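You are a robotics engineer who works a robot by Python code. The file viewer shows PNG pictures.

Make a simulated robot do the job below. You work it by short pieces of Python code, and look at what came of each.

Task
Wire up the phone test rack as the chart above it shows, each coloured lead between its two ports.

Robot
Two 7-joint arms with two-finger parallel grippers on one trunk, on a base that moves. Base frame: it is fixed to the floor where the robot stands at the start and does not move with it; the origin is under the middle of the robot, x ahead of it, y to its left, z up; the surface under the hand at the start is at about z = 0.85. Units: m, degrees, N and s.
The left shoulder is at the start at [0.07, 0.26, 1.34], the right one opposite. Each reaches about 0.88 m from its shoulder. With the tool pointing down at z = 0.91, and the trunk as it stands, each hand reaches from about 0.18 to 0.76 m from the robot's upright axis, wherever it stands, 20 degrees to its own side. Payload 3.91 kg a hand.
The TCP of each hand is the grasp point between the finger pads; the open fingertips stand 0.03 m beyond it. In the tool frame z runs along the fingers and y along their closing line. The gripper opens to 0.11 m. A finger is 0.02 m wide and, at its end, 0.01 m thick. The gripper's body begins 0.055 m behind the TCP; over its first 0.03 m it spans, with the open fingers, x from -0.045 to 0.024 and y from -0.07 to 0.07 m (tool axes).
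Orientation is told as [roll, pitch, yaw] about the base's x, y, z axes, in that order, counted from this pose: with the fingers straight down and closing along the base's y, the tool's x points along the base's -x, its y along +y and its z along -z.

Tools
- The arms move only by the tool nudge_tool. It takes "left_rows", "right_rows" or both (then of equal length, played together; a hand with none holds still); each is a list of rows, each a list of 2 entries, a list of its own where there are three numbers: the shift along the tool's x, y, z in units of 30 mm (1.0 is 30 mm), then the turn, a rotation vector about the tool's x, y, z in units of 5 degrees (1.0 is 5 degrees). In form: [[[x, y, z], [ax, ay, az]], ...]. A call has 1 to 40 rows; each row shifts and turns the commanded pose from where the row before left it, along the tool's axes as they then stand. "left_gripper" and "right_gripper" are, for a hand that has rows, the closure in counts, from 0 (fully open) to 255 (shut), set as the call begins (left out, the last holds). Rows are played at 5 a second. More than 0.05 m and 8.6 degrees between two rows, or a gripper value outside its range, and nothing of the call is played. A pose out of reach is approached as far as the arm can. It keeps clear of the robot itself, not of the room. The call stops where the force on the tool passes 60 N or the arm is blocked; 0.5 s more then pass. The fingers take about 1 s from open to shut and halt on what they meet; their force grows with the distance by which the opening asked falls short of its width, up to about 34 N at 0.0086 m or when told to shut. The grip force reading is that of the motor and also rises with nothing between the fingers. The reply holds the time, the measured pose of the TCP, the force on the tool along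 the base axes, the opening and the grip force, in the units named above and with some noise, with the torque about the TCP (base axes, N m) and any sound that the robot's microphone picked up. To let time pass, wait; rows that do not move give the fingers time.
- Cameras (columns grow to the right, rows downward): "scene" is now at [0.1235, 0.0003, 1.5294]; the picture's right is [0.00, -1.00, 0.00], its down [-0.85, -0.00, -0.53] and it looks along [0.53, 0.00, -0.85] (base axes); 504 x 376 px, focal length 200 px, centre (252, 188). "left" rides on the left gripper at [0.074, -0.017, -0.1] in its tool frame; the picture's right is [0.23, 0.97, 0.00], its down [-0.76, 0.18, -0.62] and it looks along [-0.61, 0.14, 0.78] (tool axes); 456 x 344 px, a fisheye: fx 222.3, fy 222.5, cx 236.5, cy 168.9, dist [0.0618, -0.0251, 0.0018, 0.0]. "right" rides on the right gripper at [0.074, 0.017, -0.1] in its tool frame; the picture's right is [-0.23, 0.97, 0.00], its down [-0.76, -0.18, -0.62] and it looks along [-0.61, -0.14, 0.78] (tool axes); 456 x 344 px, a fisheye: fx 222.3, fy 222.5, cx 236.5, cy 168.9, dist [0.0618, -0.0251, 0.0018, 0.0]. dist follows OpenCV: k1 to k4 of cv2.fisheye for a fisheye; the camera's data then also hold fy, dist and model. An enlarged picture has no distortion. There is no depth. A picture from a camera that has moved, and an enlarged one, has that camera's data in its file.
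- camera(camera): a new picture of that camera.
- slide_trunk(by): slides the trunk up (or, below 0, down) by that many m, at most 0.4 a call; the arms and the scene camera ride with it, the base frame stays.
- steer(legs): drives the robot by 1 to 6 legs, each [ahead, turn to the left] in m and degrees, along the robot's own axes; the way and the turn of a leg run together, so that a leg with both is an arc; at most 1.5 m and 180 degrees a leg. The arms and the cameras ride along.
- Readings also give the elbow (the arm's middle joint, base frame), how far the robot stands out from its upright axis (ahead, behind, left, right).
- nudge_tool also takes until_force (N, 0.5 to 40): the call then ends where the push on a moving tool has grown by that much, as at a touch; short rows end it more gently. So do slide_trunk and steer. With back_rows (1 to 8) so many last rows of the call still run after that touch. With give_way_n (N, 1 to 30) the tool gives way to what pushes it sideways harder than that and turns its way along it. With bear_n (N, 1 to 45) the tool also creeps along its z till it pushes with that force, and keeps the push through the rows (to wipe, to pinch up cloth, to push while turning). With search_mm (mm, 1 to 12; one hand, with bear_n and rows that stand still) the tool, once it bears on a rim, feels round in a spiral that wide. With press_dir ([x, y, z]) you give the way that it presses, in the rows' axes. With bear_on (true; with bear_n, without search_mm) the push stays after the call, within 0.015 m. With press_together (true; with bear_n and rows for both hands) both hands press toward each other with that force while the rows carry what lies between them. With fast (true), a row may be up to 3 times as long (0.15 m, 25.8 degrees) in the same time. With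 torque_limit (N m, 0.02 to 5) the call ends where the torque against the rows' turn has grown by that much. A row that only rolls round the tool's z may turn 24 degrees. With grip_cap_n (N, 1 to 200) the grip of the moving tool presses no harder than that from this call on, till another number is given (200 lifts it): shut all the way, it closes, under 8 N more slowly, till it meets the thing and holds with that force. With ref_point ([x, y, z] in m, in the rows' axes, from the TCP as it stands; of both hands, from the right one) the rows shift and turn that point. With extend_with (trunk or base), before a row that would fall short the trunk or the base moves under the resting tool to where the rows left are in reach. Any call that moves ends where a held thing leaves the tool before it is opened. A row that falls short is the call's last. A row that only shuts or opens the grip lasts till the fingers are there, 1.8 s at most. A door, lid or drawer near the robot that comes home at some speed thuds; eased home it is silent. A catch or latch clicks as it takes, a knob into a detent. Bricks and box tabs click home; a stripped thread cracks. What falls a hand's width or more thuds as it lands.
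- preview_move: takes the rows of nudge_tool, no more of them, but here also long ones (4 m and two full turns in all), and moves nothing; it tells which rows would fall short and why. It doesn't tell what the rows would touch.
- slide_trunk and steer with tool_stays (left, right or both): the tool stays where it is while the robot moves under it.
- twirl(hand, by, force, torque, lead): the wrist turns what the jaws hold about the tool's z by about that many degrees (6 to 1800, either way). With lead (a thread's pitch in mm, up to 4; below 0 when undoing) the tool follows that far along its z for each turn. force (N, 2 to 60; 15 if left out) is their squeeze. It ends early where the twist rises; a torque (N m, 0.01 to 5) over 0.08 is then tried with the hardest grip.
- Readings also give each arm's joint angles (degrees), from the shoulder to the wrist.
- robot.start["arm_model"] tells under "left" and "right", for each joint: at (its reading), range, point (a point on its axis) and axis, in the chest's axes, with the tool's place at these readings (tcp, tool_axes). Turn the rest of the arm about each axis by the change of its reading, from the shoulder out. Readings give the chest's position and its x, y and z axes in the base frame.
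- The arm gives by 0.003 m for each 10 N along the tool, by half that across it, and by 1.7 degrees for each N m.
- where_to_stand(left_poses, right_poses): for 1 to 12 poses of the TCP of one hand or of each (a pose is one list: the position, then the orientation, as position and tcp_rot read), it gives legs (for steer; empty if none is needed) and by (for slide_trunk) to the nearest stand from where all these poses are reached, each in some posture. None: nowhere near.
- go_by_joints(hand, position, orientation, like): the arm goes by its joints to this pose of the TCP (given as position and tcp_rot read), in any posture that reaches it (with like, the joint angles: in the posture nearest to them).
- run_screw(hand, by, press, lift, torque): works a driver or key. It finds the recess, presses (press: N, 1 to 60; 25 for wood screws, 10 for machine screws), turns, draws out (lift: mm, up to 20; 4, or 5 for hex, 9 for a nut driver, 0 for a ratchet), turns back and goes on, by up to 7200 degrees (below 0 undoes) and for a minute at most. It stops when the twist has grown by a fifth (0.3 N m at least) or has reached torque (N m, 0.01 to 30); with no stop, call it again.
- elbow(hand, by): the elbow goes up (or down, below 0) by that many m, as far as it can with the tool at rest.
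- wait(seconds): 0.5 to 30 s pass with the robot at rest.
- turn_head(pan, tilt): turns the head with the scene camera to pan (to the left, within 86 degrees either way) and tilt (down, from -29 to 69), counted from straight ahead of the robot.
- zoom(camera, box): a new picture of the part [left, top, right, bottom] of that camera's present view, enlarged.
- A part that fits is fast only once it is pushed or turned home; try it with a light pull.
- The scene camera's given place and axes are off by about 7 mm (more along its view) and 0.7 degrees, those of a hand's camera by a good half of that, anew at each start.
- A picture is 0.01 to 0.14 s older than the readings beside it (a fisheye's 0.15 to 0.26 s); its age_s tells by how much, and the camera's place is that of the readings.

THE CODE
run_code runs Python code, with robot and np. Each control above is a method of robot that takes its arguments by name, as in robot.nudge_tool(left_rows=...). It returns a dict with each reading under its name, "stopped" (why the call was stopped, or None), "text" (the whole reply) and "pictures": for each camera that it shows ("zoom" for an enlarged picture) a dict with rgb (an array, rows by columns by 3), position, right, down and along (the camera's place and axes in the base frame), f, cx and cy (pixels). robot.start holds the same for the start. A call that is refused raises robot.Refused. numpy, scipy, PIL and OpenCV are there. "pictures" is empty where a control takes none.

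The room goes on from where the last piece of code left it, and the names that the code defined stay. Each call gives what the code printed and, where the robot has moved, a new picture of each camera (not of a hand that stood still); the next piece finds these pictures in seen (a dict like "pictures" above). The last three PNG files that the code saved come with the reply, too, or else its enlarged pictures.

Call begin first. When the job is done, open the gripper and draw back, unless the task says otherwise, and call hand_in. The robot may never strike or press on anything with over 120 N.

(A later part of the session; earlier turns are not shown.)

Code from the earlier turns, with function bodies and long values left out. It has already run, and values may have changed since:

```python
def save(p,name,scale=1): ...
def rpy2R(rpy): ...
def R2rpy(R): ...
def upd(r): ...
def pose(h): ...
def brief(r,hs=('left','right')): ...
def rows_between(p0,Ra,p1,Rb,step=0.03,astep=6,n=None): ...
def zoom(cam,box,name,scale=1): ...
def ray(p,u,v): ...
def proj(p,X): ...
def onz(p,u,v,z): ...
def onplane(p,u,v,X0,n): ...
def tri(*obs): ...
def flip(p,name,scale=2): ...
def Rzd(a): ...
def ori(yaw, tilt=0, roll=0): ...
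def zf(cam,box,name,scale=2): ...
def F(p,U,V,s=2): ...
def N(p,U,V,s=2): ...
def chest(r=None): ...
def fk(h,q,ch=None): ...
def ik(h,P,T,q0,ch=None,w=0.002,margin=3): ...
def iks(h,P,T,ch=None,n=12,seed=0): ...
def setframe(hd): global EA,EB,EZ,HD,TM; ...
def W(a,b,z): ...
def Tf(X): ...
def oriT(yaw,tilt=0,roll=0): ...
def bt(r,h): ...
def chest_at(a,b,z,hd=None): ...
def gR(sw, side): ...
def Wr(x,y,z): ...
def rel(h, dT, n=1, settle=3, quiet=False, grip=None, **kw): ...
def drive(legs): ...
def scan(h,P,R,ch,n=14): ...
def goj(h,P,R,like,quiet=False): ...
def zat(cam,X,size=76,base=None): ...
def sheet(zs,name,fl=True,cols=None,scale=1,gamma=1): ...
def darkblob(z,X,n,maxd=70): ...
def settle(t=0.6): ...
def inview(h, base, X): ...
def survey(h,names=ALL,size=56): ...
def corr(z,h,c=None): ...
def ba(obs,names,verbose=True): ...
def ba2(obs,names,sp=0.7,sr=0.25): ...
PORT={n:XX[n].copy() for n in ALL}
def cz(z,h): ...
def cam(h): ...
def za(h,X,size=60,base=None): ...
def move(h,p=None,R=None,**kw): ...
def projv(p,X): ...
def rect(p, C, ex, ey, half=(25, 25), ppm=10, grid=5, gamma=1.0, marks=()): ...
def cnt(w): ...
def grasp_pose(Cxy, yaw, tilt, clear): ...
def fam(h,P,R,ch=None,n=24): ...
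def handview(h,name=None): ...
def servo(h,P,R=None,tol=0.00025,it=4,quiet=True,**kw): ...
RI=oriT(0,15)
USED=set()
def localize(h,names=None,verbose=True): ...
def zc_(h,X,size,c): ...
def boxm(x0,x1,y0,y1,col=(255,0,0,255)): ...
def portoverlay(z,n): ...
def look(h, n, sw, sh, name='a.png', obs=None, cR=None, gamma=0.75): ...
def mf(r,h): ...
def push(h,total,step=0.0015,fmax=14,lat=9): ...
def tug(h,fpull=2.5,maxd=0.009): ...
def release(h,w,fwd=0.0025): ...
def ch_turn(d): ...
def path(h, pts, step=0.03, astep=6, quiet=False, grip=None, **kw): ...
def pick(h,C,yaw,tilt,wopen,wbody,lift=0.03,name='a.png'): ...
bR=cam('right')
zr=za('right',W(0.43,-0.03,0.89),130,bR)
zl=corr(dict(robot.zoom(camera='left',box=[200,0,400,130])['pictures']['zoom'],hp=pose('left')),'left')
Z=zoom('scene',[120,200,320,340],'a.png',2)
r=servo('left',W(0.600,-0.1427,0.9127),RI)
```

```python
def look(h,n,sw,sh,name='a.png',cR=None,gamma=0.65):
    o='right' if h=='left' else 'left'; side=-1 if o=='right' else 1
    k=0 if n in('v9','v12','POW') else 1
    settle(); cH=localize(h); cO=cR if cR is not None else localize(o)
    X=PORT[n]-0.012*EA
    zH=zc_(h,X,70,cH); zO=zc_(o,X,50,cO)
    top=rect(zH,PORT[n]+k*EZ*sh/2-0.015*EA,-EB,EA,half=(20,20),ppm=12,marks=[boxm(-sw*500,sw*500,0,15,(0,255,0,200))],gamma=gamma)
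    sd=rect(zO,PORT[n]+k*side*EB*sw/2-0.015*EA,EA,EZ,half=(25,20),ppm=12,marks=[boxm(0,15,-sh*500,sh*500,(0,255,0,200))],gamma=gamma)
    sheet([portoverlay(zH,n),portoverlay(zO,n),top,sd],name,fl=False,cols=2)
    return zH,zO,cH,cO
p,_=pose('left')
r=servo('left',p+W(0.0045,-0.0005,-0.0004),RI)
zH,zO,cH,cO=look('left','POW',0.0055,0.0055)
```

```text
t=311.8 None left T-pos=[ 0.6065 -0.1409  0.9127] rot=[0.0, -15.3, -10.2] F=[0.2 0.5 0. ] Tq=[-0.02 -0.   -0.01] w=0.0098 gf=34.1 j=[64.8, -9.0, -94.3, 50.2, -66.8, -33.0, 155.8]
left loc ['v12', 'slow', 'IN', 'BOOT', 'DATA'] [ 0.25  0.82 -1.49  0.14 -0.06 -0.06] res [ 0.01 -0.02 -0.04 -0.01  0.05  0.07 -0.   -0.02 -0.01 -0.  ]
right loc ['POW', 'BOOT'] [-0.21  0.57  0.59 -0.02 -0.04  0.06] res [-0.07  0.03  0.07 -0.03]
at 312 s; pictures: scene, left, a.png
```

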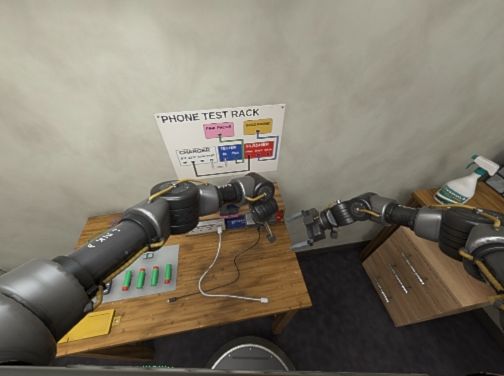

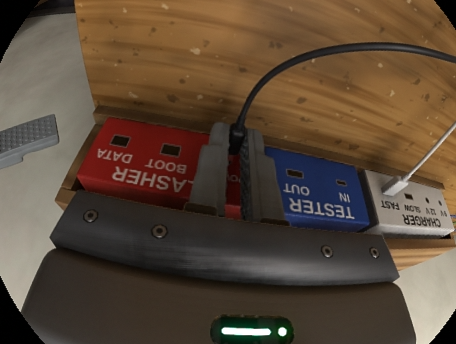

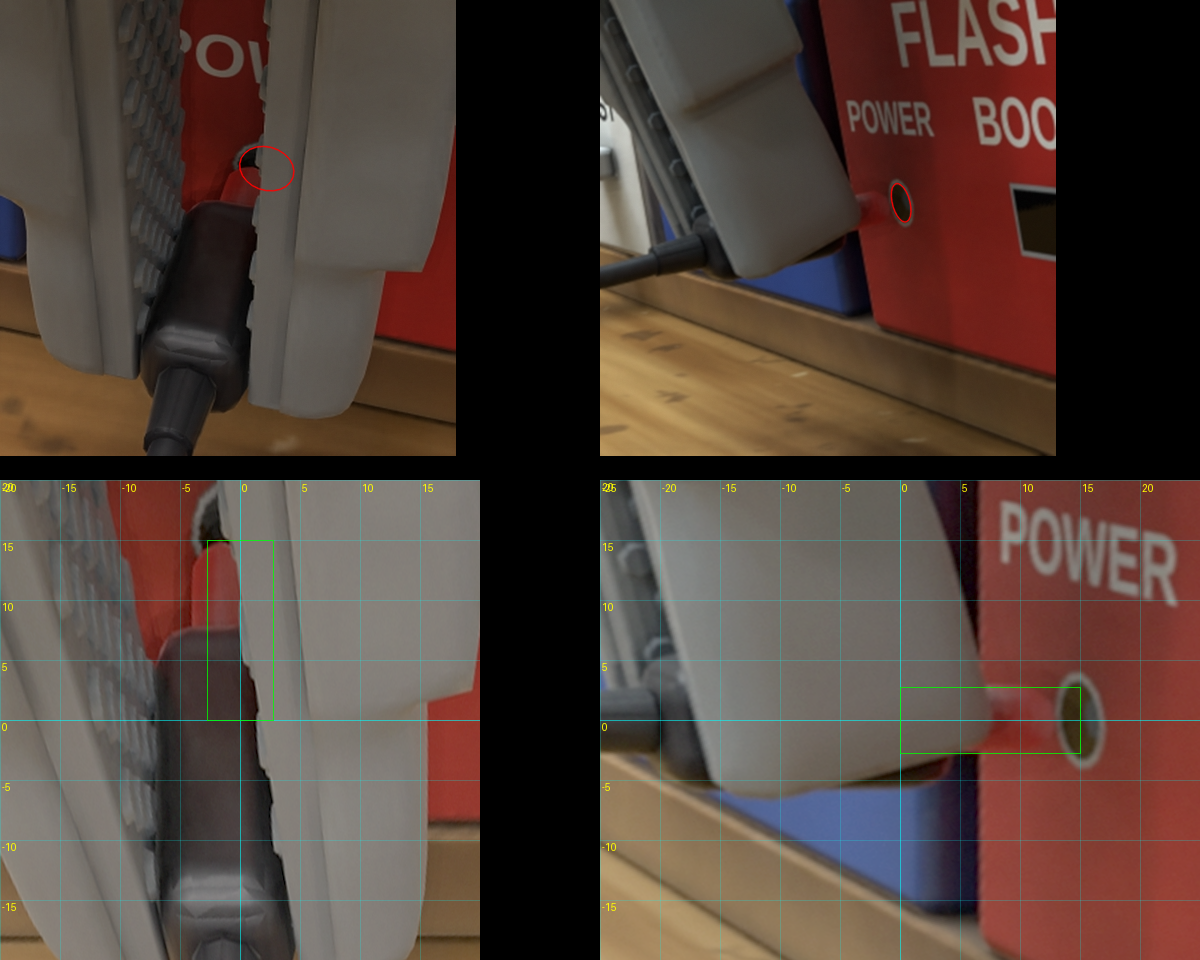

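```python
r=rel('left',[0,-0.0012,0],settle=4)
zH,zO,cH,cO=look('left','POW',0.0055,0.0055)
```

```text
t=313.5 None left T-pos=[ 0.6062 -0.1429  0.9106] rot=[0.0, -15.3, -10.2] F=[-0.4 -0.8  0. ] Tq=[-0.02 -0.01 -0.02] w=0.0098 gf=34.0 j=[64.8, -9.2, -94.4, 49.8, -66.7, -32.9, 155.6]
left loc ['v12', 'slow', 'IN', 'OUT', 'BOOT', 'DATA'] [ 0.1   0.1  -0.31  0.16 -0.02  0.  ] res [ 0.03  0.04 -0.06 -0.05  0.02 -0.01  0.03  0.01  0.01 -0.01 -0.02  0.02]
right loc ['POW', 'BOOT'] [-0.12  0.52  0.55 -0.02 -0.06  0.06] res [-0.06  0.04  0.06 -0.04]
at 314 s; pictures: scene, a.png
```

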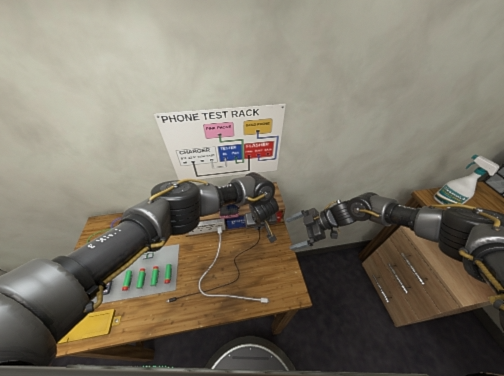

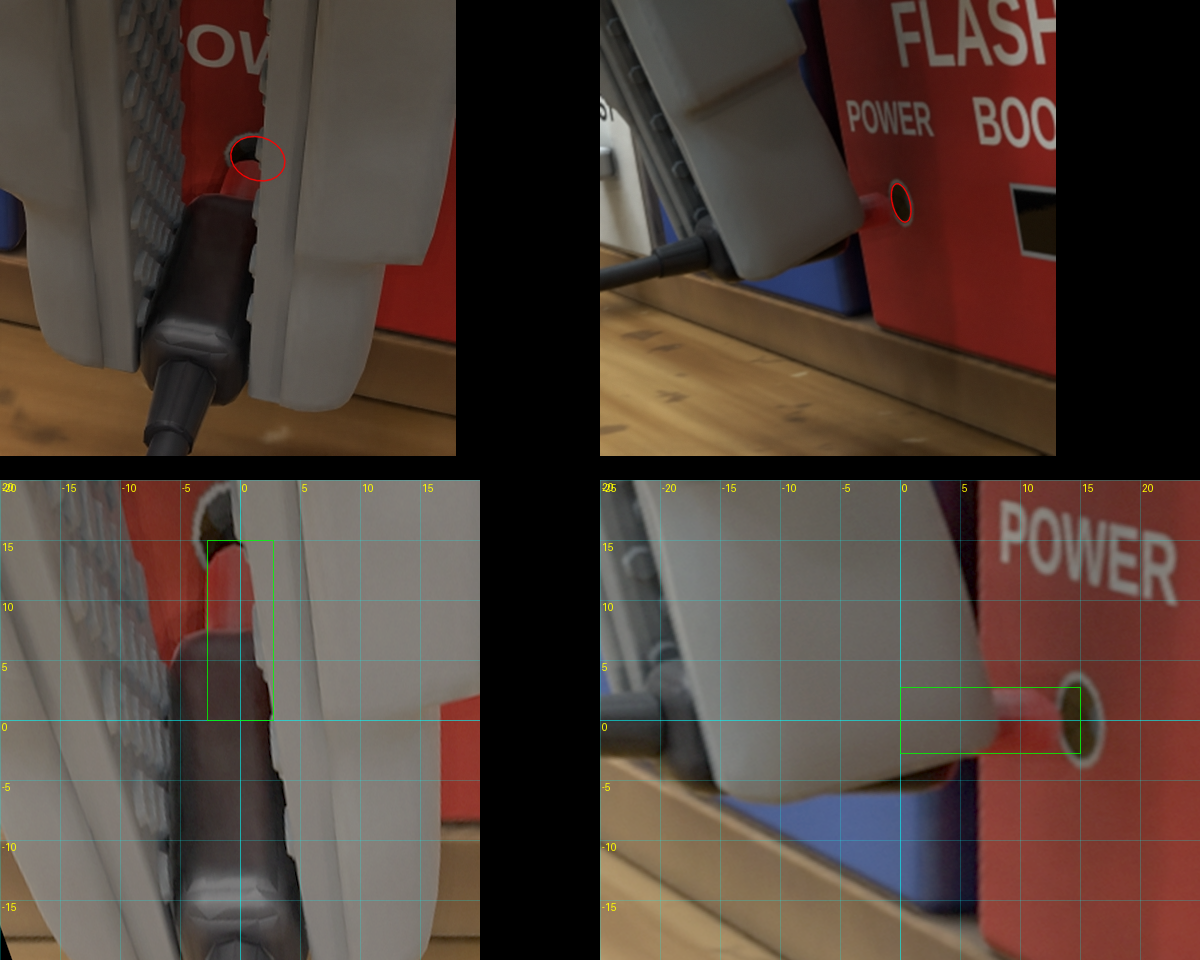

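```python
r=push('left',0.018)
zH,zO,cH,cO=look('left','POW',0.0055,0.0055)
```

```text
cmd 1.5 [ 1.4 -1.   0.1] F [0.1 0.1 0.1]  []
cmd 3.0 [1.9 0.3 3.1] F [-0.2 -0.4  1.2]  []
cmd 4.5 [ 3.  -0.6  1.5] F [-1.8  0.4  0.5]  []
cmd 6.0 [ 4.3 -0.4  2.2] F [-2.9 -0.1  0.4]  []
cmd 7.5 [ 3.8 -0.6  2.9] F [-3.9 -0.1  0.1]  []
cmd 9.0 [5.9 0.4 1.3] F [-5.4  1.1  2.2]  []
cmd 10.5 [ 5.3 -0.1  2.8] F [-6.6  1.2  0.1]  []
cmd 12.0 [ 5.9 -0.6  2.2] F [-8.4  1.5 -0. ]  []
cmd 13.5 [ 6.4 -0.6  2.3] F [-10.6   1.7  -0.2]  []
cmd 15.0 [11.1  0.9  1.5] F [-7.8  1.4 -0.3]  [('heard', 'snap')]
cmd 16.5 [11.6  0.9  1.6] F [-10.1   2.2  -0.1]  []
cmd 18.0 [11.6 -0.7  2. ] F [-12.8   2.6  -0. ]  []
left loc ['slow', 'IN', 'OUT', 'BOOT', 'DATA'] [0.04 0.84 0.88 0.07 0.07 0.05] res [-0.02  0.01  0.02 -0.01  0.01  0.   -0.01 -0.04  0.01  0.03]
right loc ['BOOT'] [-0.9   0.41 -0.23 -0.07 -0.24 -0.13] res [0.01 0.01]
at 326 s; pictures: scene, left, a.png
```

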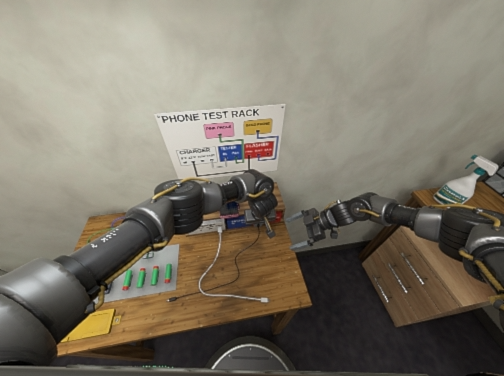

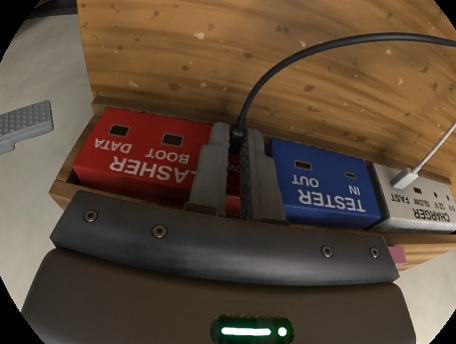

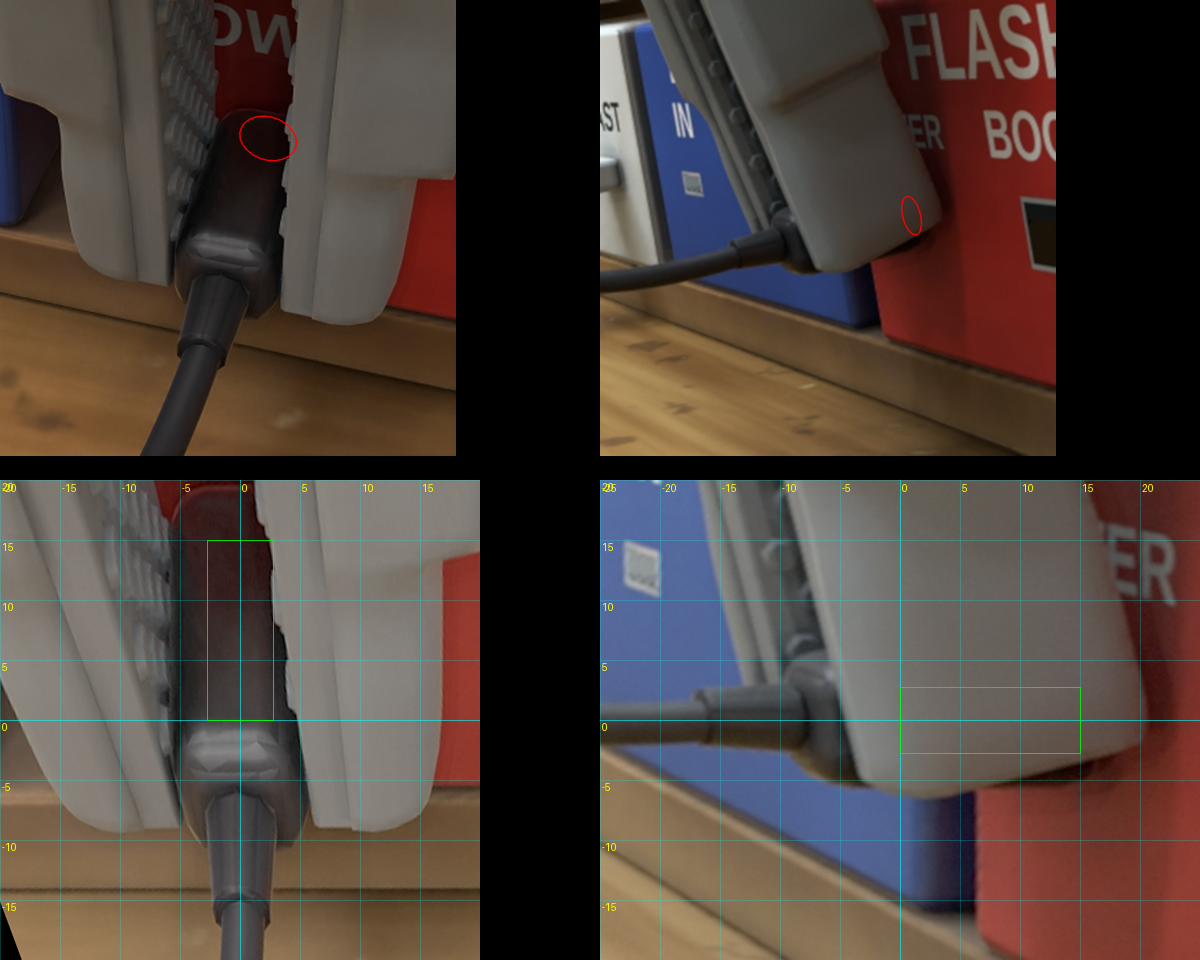

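```python
r=push('left',0.0015,fmax=16)
r=tug('left',2.0,0.012)
r=release('left',0.022); USED.add('POW')
settle(); zO=za('right',PORT['POW']-0.012*EA,50); zH=za('left',PORT['POW']-0.012*EA,50)
sheet([zH,zO],'a.png',scale=1.3,gamma=0.7)
```

```text
cmd 1.5 [-0.   0.1  0. ] F [-14.9   2.   -0.4]  []
back 1.0 [ 0.   0.  -0.1] F [-13.    1.4   2. ] 
back 2.0 [-0.1 -0.1 -0.1] F [-11.1   2.1  -0.1] 
back 3.0 [-0.2 -0.  -0.2] F [-9.2  1.8  2.1] 
back 4.0 [-0.2 -0.  -0.2] F [-7.6  1.3  1.8] 
back 5.0 [-0.2 -0.  -0.2] F [-5.4  0.6 -0.6] 
back 6.0 [-0.3 -0.1 -0.3] F [-3.5 -0.1 -0.5] 
back 7.0 [-0.3 -0.1 -0.3] F [-1.   0.9 -0.3] 
back 8.0 [-0.4 -0.1 -0.4] F [2.2 0.3 0.6] 
F [-1.9  1.   0.7]
t=337.9 None left T-pos=[ 0.6194 -0.1432  0.9125] rot=[0.1, -15.0, -10.3] F=[-0.2 -0.  -0.7] Tq=[-0.02 -0.   -0.01] w=0.0219 gf=0.0 j=[65.1, -10.1, -94.0, 45.4, -65.4, -31.1, 151.8]
t=340.5 None left T-pos=[ 0.5775 -0.1426  0.9875] rot=[0.0, -15.0, -10.3] F=[ 0.3 -0.5  0.6] Tq=[ 0.03 -0.01 -0.01] w=0.0219 gf=0.2 j=[69.4, -6.7, -88.1, 66.6, -83.5, -35.3, 172.5]
at 341 s; pictures: scene, left, a.png
```

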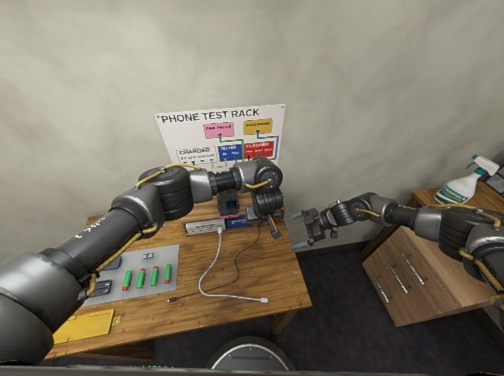

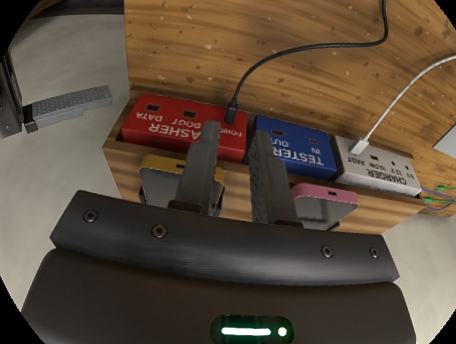

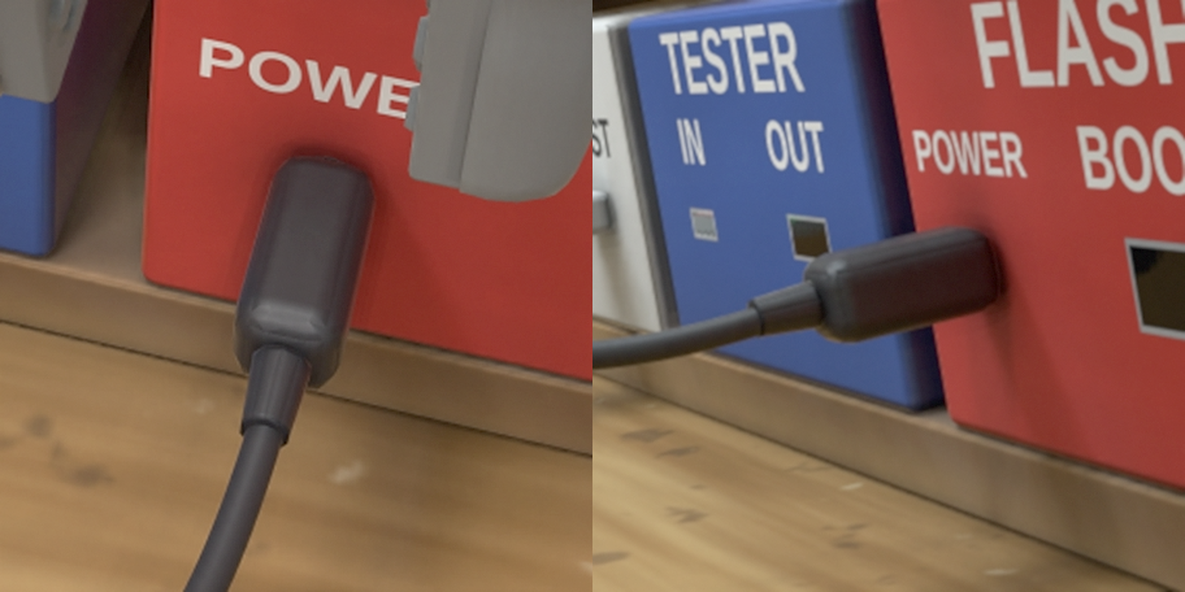

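```python
for n,(u,v) in dict(tip=(753,531),body=(728,529),rear=(698,525)).items(): print(n,Tf(onz(Z,u/2,v/2,0.8565)))
XC=onz(Z,364,264.5,0.8565)
r=move('right',W(0.54,-0.36,1.03),oriT(75,50))
def hover(h,X,yaw,tilt=15,zt=0.925,size=70,via=(),grip=None,name='a.png',doit=True):
    d=W(np.cos(np.radians(yaw)),np.sin(np.radians(yaw)),0)
    P=np.r_[(X-0.008*d)[:2],zt]
    r=path(h,list(via)+[(P+[0,0,0.05],yaw,tilt),(P,yaw,tilt)],grip=grip)
    settle(); b=cam(h); z=za(h,X,size,b)
    sheet([{'rgb':z['rgb'][::-1,::-1]},rect(z,X,EA,EB,gamma=0.8)],name,fl=False); print('centre',Tf(X))
    return z
z=hover('left',XC,-103,via=[(W(0.48,-0.12,1.0),-50,15)],grip=cnt(0.028))
```

```text
tip [ 0.3416 -0.1263  0.8565]
body [ 0.3459 -0.1103  0.8565]
rear [ 0.352  -0.0914  0.8565]
t=342.9 None right T-pos=[ 0.5401 -0.3612  1.0301] rot=[0.0, -49.8, 64.5] F=[-0.2 -0.  -0.6] Tq=[-0.01 -0.    0.  ] w=0.1097 gf=0.1 j=[69.2, 51.1, -93.8, 85.9, -37.6, 27.9, 41.9]
t=347.4 None left T-pos=[ 0.3478 -0.1008  0.9254] rot=[0.4, -15.0, -114.0] F=[0.2 0.2 0.4] Tq=[-0.01 -0.01  0.02] w=0.0277 gf=0.1 j=[65.4, 2.0, -111.4, 107.6, -59.2, -33.0, 95.2]
centre [ 0.3459 -0.1103  0.8565]
at 348 s; pictures: scene, right, left, a.png
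```

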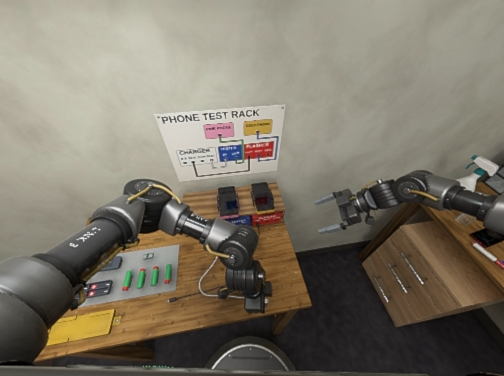

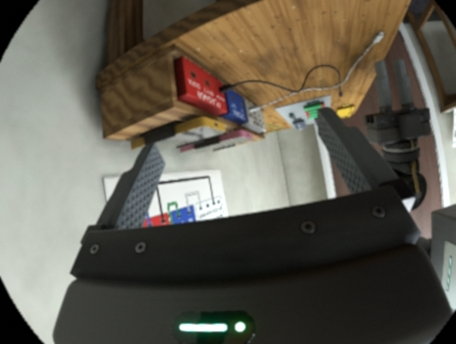

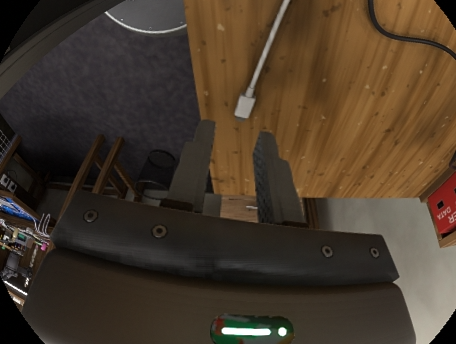

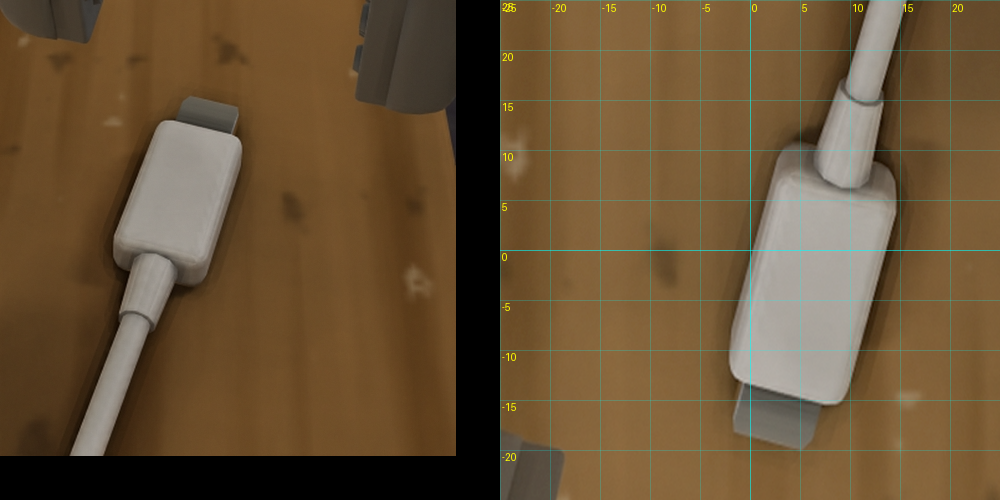

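```python
def dirv(y): return W(np.cos(np.radians(y)),np.sin(np.radians(y)),0)
yw=-104.3; C=XC+W(0.00625,-0.004,0)-0.0015*dirv(yw)
gp=pick('left',C,yw,15,0.028,0.012)
```

```text
t=352.0 None left T-pos=[ 0.3536 -0.1064  0.8853] rot=[-0.1, -15.0, -114.9] F=[0.3 0.6 0.9] Tq=[0.02 0.01 0.05] w=0.0277 gf=0.1 j=[61.5, 2.3, -112.8, 99.8, -53.5, -32.0, 85.2]
touch: low corner z 0.8502 [-0.3  0.3  0.4]
t=358.9 None left T-pos=[ 0.3542 -0.1068  0.882 ] rot=[-0.1, -14.9, -114.9] F=[ 0.6  1.5 -0.2] Tq=[-0.02 -0.    0.  ] w=0.0112 gf=33.8 j=[61.1, 2.3, -112.9, 99.1, -53.1, -31.9, 84.5]
t=361.2 None left T-pos=[ 0.3554 -0.1056  0.912 ] rot=[-0.1, -14.9, -114.9] F=[-0.1  0.8  0.7] Tq=[ 0.03  0.03 -0.02] w=0.0112 gf=34.1 j=[63.8, 2.4, -110.7, 104.1, -57.8, -31.7, 90.1]
TCP over desk at grasp 0.0320 TCP-C [0.0017 0.006  0.032 ]
at 362 s; pictures: scene, left, a.png
```

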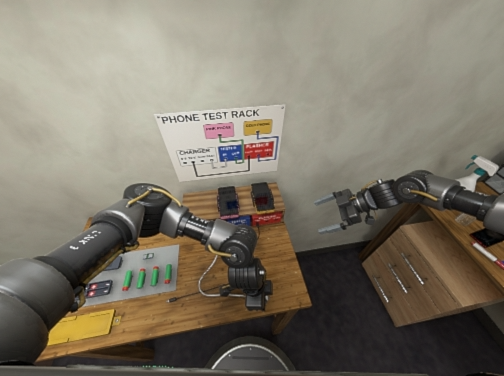

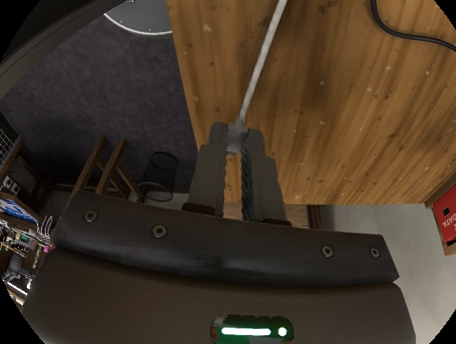

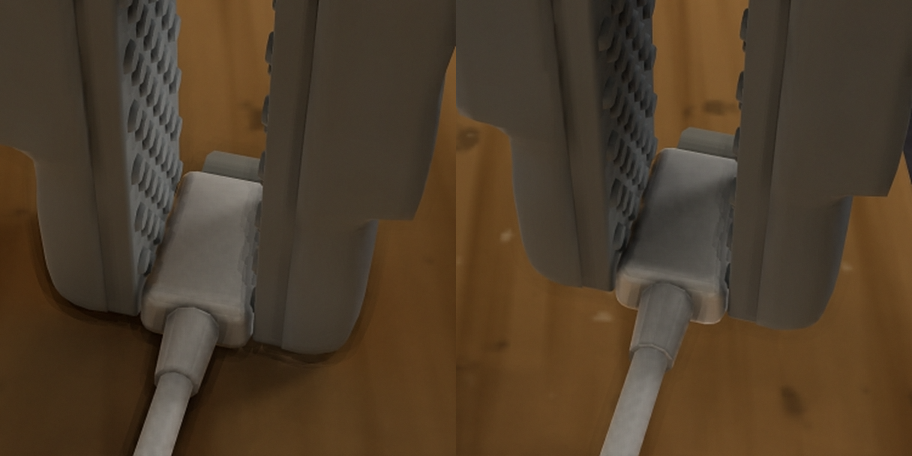

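```python
r=path('left',[(W(0.40,-0.10,0.97),-80,15),(W(0.50,-0.07,0.97),-30,15),(W(0.58,-0.042,0.95),-3,15),(W(0.585,-0.042,0.92),0,15)],step=0.02)
r=move('right',W(0.545,-0.24,1.0),oriT(80,50))
r=move('right',W(0.548,-0.205,0.935),oriT(80,48),step=0.02)
r=move('left',W(0.604,-0.0427,0.9145),RI,step=0.007)
zH,zO,cH,cO=look('left','IN',0.0083,0.0025)
```

```text
t=366.5 None left T-pos=[ 0.5835 -0.0414  0.9201] rot=[-0.3, -15.0, -10.8] F=[-0.2 -0.4  0.3] Tq=[-0.   -0.03  0.  ] w=0.0112 gf=33.8 j=[66.3, 8.2, -97.9, 79.4, -70.9, -35.7, 169.0]
t=368.2 None right T-pos=[ 0.5437 -0.2395  0.9999] rot=[0.1, -49.7, 69.1] F=[-0.3 -0.2  0.3] Tq=[ 0.01  0.01 -0.06] w=0.1097 gf=0.1 j=[64.6, 39.2, -92.2, 88.0, -35.9, 17.5, 44.8]
t=369.7 None right T-pos=[ 0.5496 -0.2064  0.9351] rot=[-0.4, -48.1, 70.1] F=[-0.   0.1 -0.1] Tq=[ 0.01 -0.01 -0.03] w=0.1097 gf=0.1 j=[60.6, 31.5, -96.2, 78.9, -31.4, 16.3, 41.5]
t=371.0 None left T-pos=[ 0.6053 -0.0421  0.915 ] rot=[-0.2, -15.0, -10.4] F=[0.  0.4 0.4] Tq=[0.   0.   0.01] w=0.0112 gf=33.9 j=[66.4, 7.7, -97.9, 73.9, -67.9, -33.9, 163.9]
left loc ['v9', 'v12', 'slow', 'OUT', 'BOOT', 'DATA'] [0.34 0.54 0.1  0.09 0.06 0.05] res [-0.    0.03 -0.   -0.    0.   -0.03  0.02 -0.    0.01 -0.02 -0.01  0.02]
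right loc ['OUT', 'BOOT', 'DATA'] [-1.26  0.89  0.87 -0.05 -0.13 -0.  ] res [-0.03 -0.    0.03  0.02  0.   -0.02]
at 372 s; pictures: scene, right, left, a.png
```

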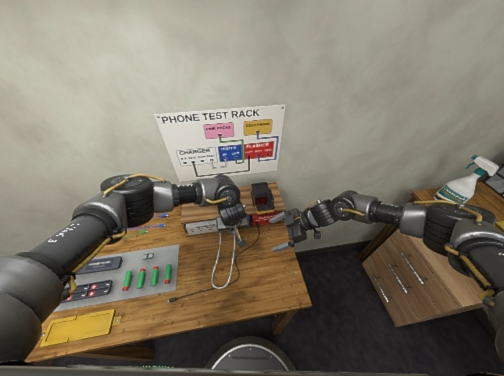

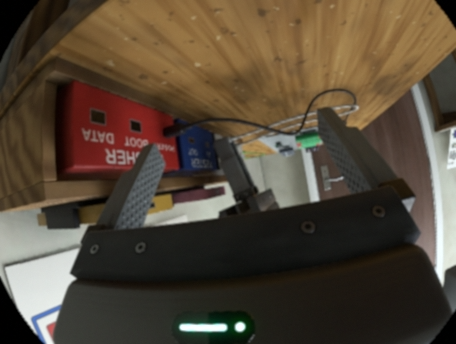

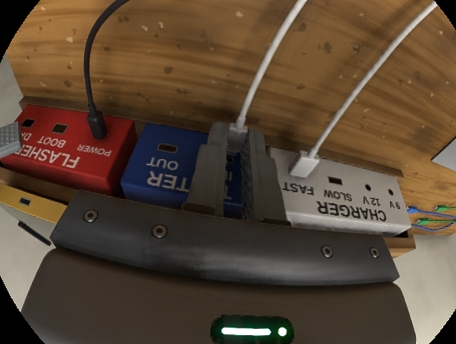

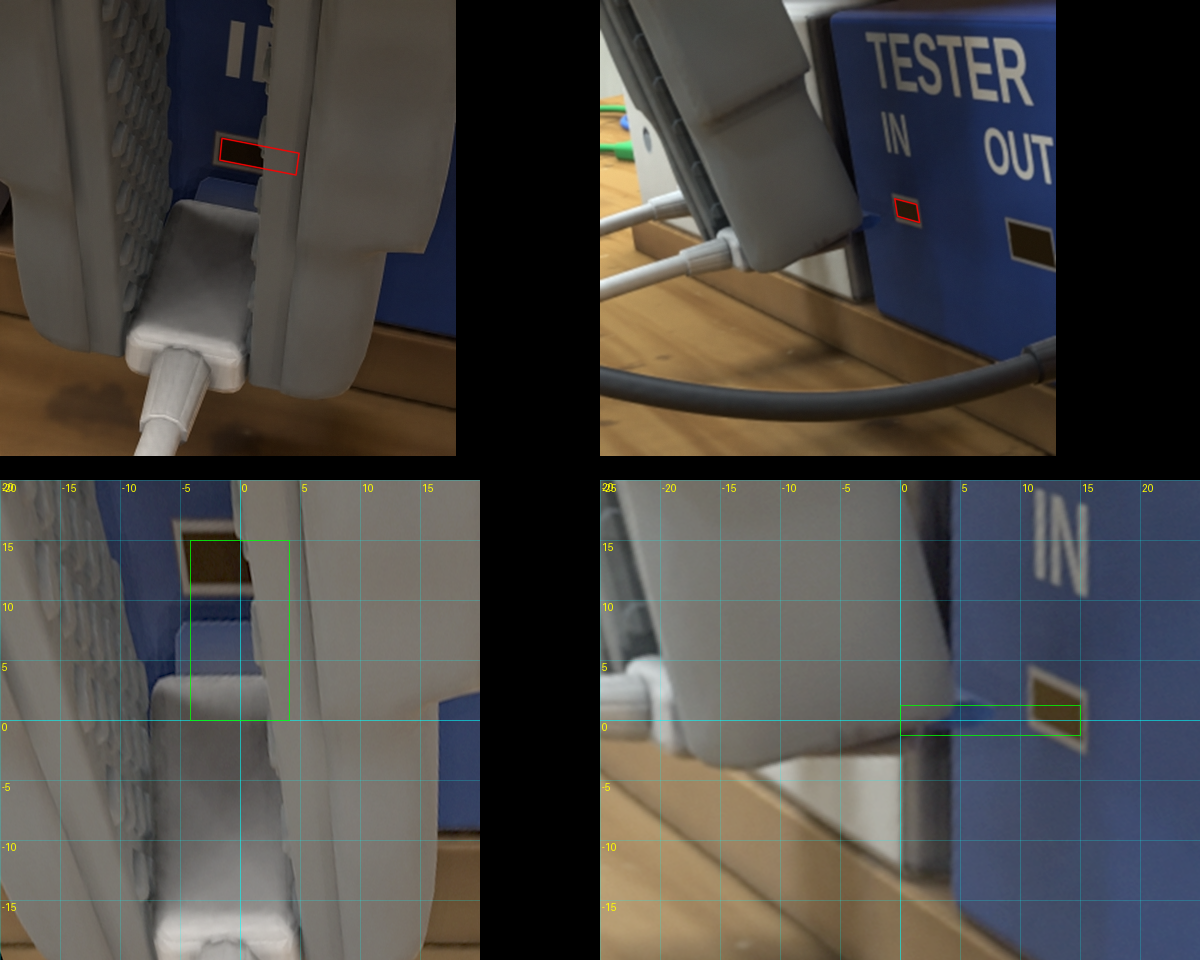

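```python
r=rel('left',[0.0048,-0.00115,-0.0004],n=2,settle=4)
zH,zO,cH,cO=look('left','IN',0.0083,0.0025)
```

```text
t=372.9 None left T-pos=[ 0.6094 -0.0431  0.915 ] rot=[-0.2, -15.0, -10.3] F=[-0.4  0.2 -0.6] Tq=[-0.04  0.    0.02] w=0.0112 gf=34.2 j=[66.4, 7.4, -97.8, 72.6, -67.4, -33.4, 162.8]
left loc ['v9', 'v12', 'slow', 'OUT', 'BOOT', 'DATA'] [ 0.95 -0.19 -0.48  0.05  0.06  0.04] res [ 0.03  0.05 -0.02 -0.03 -0.02 -0.03  0.02  0.    0.01 -0.03 -0.02  0.03]
right loc ['OUT', 'BOOT', 'DATA'] [-1.33  0.92  0.92 -0.05 -0.13 -0.  ] res [-0.03 -0.    0.03  0.02  0.   -0.01]
at 374 s; pictures: scene, left, a.png
```

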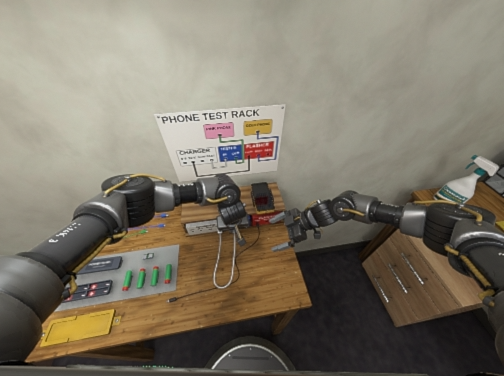

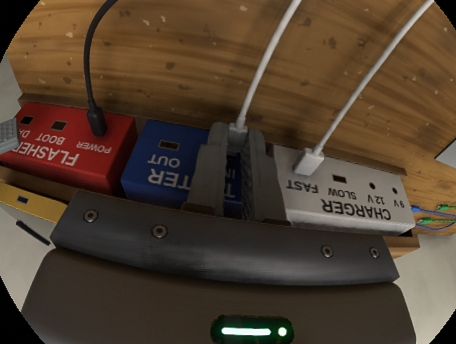

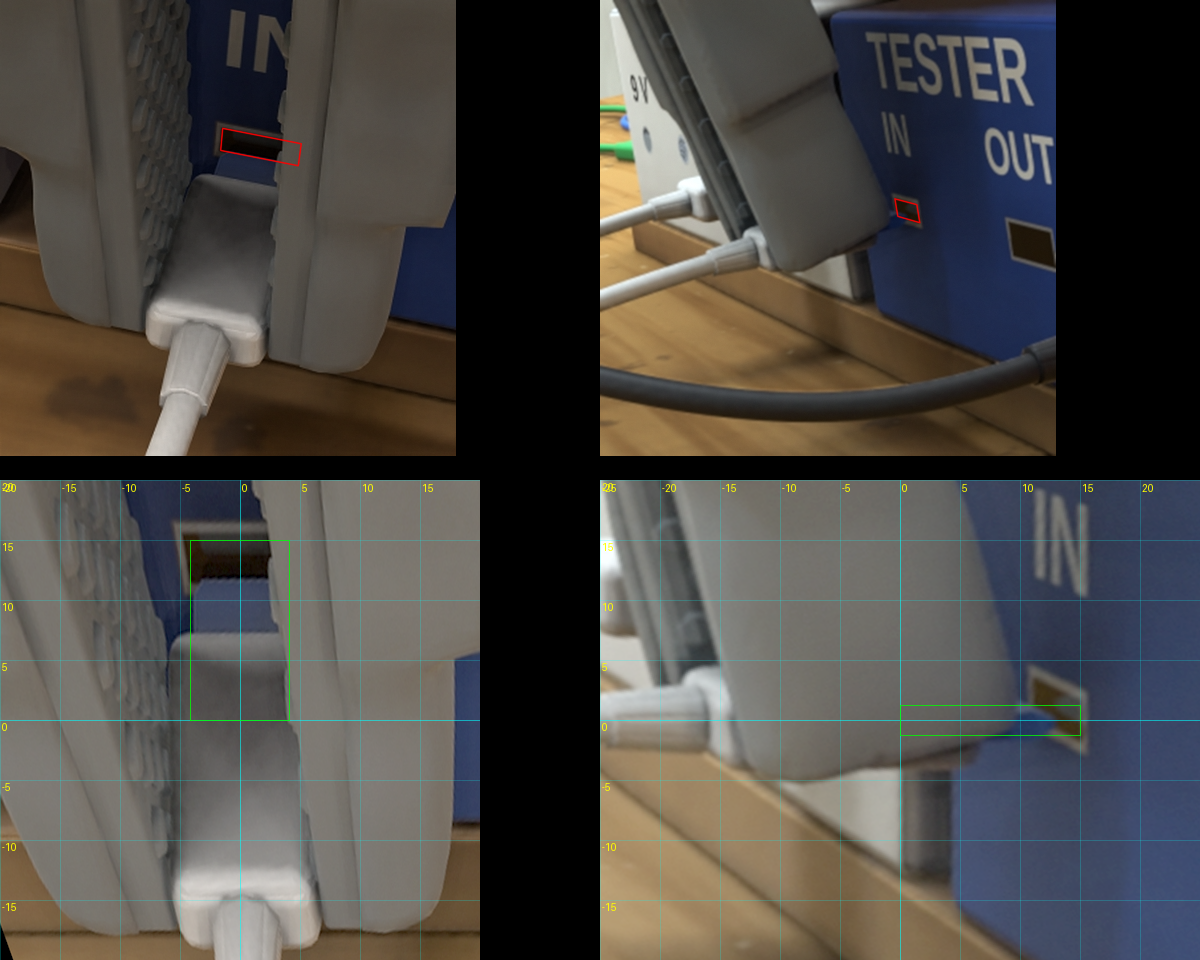

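```python
r=rel('left',[0,0.00015,0.0004],settle=3,quiet=True)
r=push('left',0.018)
zH,zO,cH,cO=look('left','IN',0.0083,0.0025)
```

```text
cmd 1.5 [ 1.3  0.8 -1.2] F [-0.4  0.3 -0.6]  []
cmd 3.0 [ 2.4  0.8 -1. ] F [-1.8 -0.3  0.2]  []
cmd 4.5 [ 4.6  0.5 -0.3] F [-3.2  0.4  0.6]  []
cmd 6.0 [ 4.9  0.5 -0.2] F [-4.7 -0.8  0.1]  []
cmd 7.5 [ 3.8  1.  -0.3] F [-6.6 -0.3 -0.3]  []
cmd 9.0 [ 4.3  0.3 -0.2] F [-8.1  0.1  0.1]  []
cmd 10.5 [5.2 0.3 0. ] F [-9.5  1.   0.3]  []
cmd 12.0 [ 8.6 -0.2  0.2] F [-8.6  0.7 -0. ]  [('heard', 'snap')]
cmd 13.5 [10.5  0.  -1.3] F [-8.8  0.6  0.2]  []
cmd 15.0 [10.7  0.1 -1.2] F [-12.4   1.5   0.5]  []
cmd 16.5 [10.8  0.1 -1.1] F [-14.7   0.8  -0.3]  []
left loc ['v9', 'v12', 'slow', 'OUT', 'BOOT'] [0.03 0.38 0.01 0.05 0.01 0.1 ] res [-0.02 -0.02  0.02  0.    0.01  0.02 -0.01  0.01  0.   -0.01]
right loc ['OUT', 'BOOT', 'DATA'] [-0.59  0.15  1.17  0.07 -0.11  0.12] res [-0.02  0.01  0.   -0.    0.02 -0.01]
at 385 s; pictures: scene, left, a.png
```

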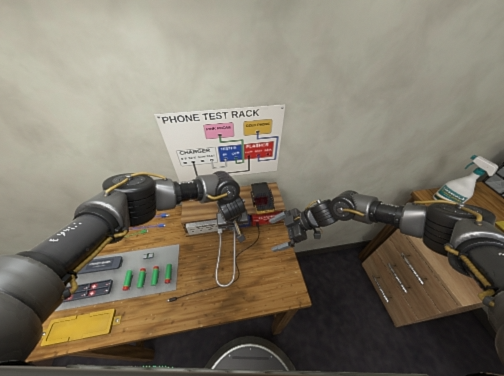

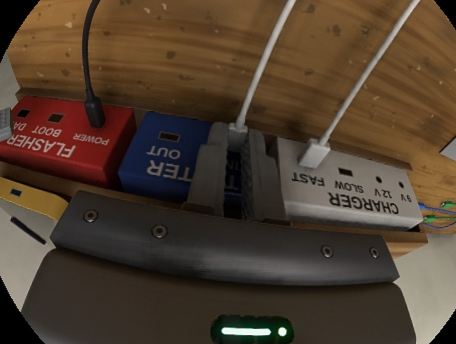

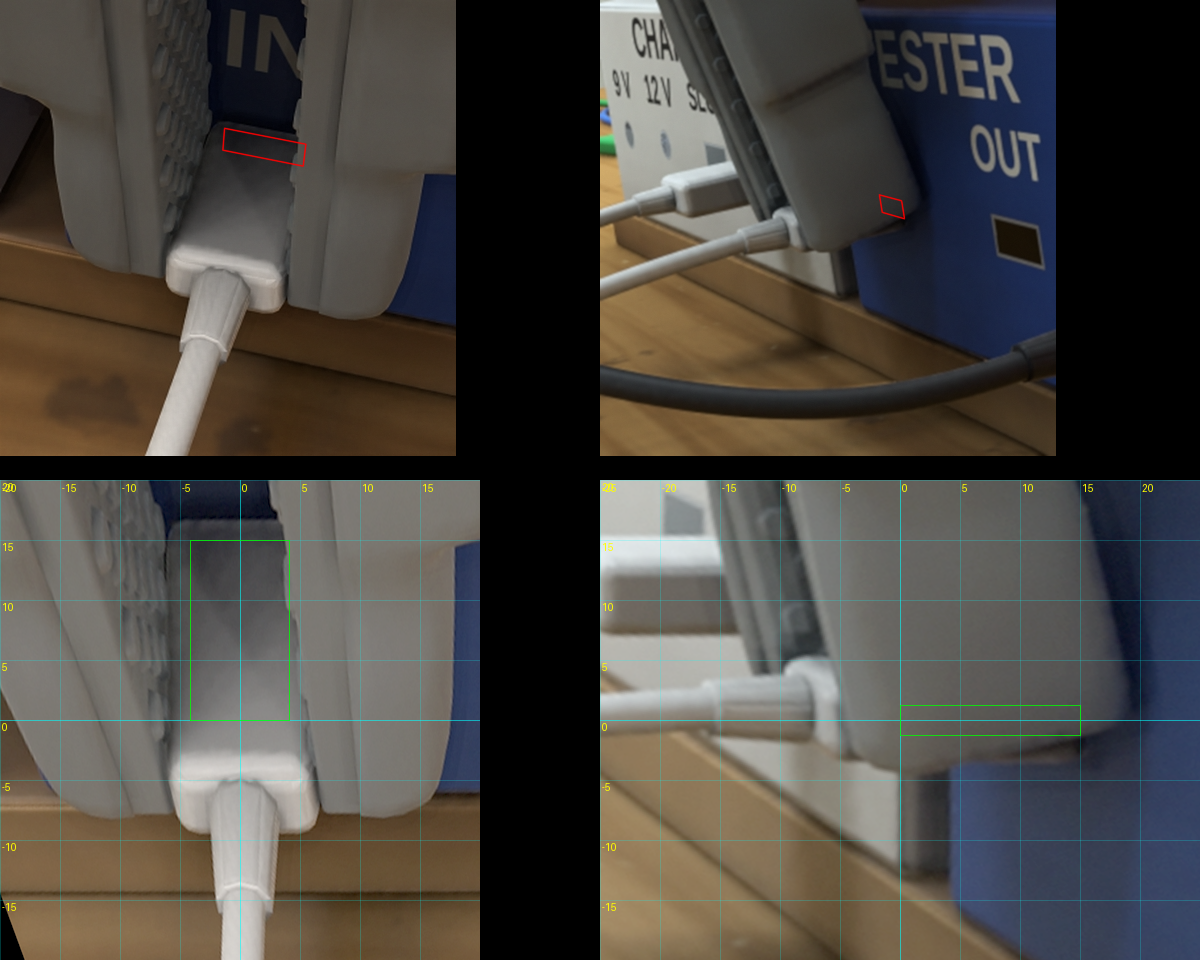

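```python
r=tug('left',2.0,0.012)
r=release('left',0.023); USED.add('IN')
settle(); zO=za('right',PORT['IN']-0.012*EA,50); zH=za('left',PORT['IN']-0.012*EA,50)
sheet([zH,zO],'a.png',scale=1.3,gamma=0.7)
r=path('left',[(W(0.56,0.0,1.03),-20,15),(W(0.55,0.25,1.08),-60,20)])
r=move('right',W(0.53,-0.25,1.08),oriT(70,35))
Z=zoom('scene',[120,200,320,340],'b.png',2)
```

```text
back 1.0 [0. 0. 0.] F [-14.6   0.6   0. ] 
back 2.0 [-0.1 -0.  -0.1] F [-12.7   1.3  -0.1] 
back 3.0 [-0.2 -0.  -0.2] F [-9.   0.8 -0.3] 
back 4.0 [-0.2  0.1 -0.2] F [-6.6  0.3 -0.2] 
back 5.0 [-0.3  0.  -0.2] F [-4.9 -0.7 -0.3] 
back 6.0 [-0.4 -0.1 -0.3] F [-3.4  0.1 -0.2] 
back 7.0 [-0.5  0.  -0.4] F [-1.3  0.3  0.1] 
back 8.0 [-0.6 -0.  -0.4] F [ 1.6 -0.1  0.4] 
back 9.0 [-0.7  0.1 -0.5] F [ 4.4 -1.1  0.7] 
F [-1.8  0.2  0.7]
t=397.5 None left T-pos=[ 0.6198 -0.0449  0.9153] rot=[0.1, -15.0, -10.4] F=[-1.3 -1.6  1. ] Tq=[-0.04  0.01 -0.04] w=0.0232 gf=0.4 j=[66.6, 6.7, -97.4, 69.8, -67.2, -32.5, 160.6]
t=399.9 None left T-pos=[ 0.5896 -0.042   0.9711] rot=[-0.1, -15.1, -10.5] F=[ 0.7  0.7 -0.5] Tq=[-0.02  0.02 -0.03] w=0.0231 gf=0.1 j=[67.0, 8.8, -88.0, 83.2, -83.5, -37.4, 173.1]
t=404.0 None left T-pos=[0.5514 0.2494 1.0779] rot=[-0.1, -20.1, -70.6] F=[-0.8  0.8  1.1] Tq=[ 0.01 -0.01 -0.06] w=0.0231 gf=0.1 j=[83.0, 68.4, -97.7, 123.7, -59.1, -11.2, 91.6]
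t=405.9 None right T-pos=[ 0.5294 -0.2509  1.0796] rot=[0.3, -35.3, 59.0] F=[ 0.5  0.3 -0.4] Tq=[-0.01 -0.01  0.01] w=0.1097 gf=0.1 j=[76.0, 42.7, -90.6, 106.8, -49.7, -0.6, 68.7]
at 406 s; pictures: scene, right, left, a.png, b.png
```

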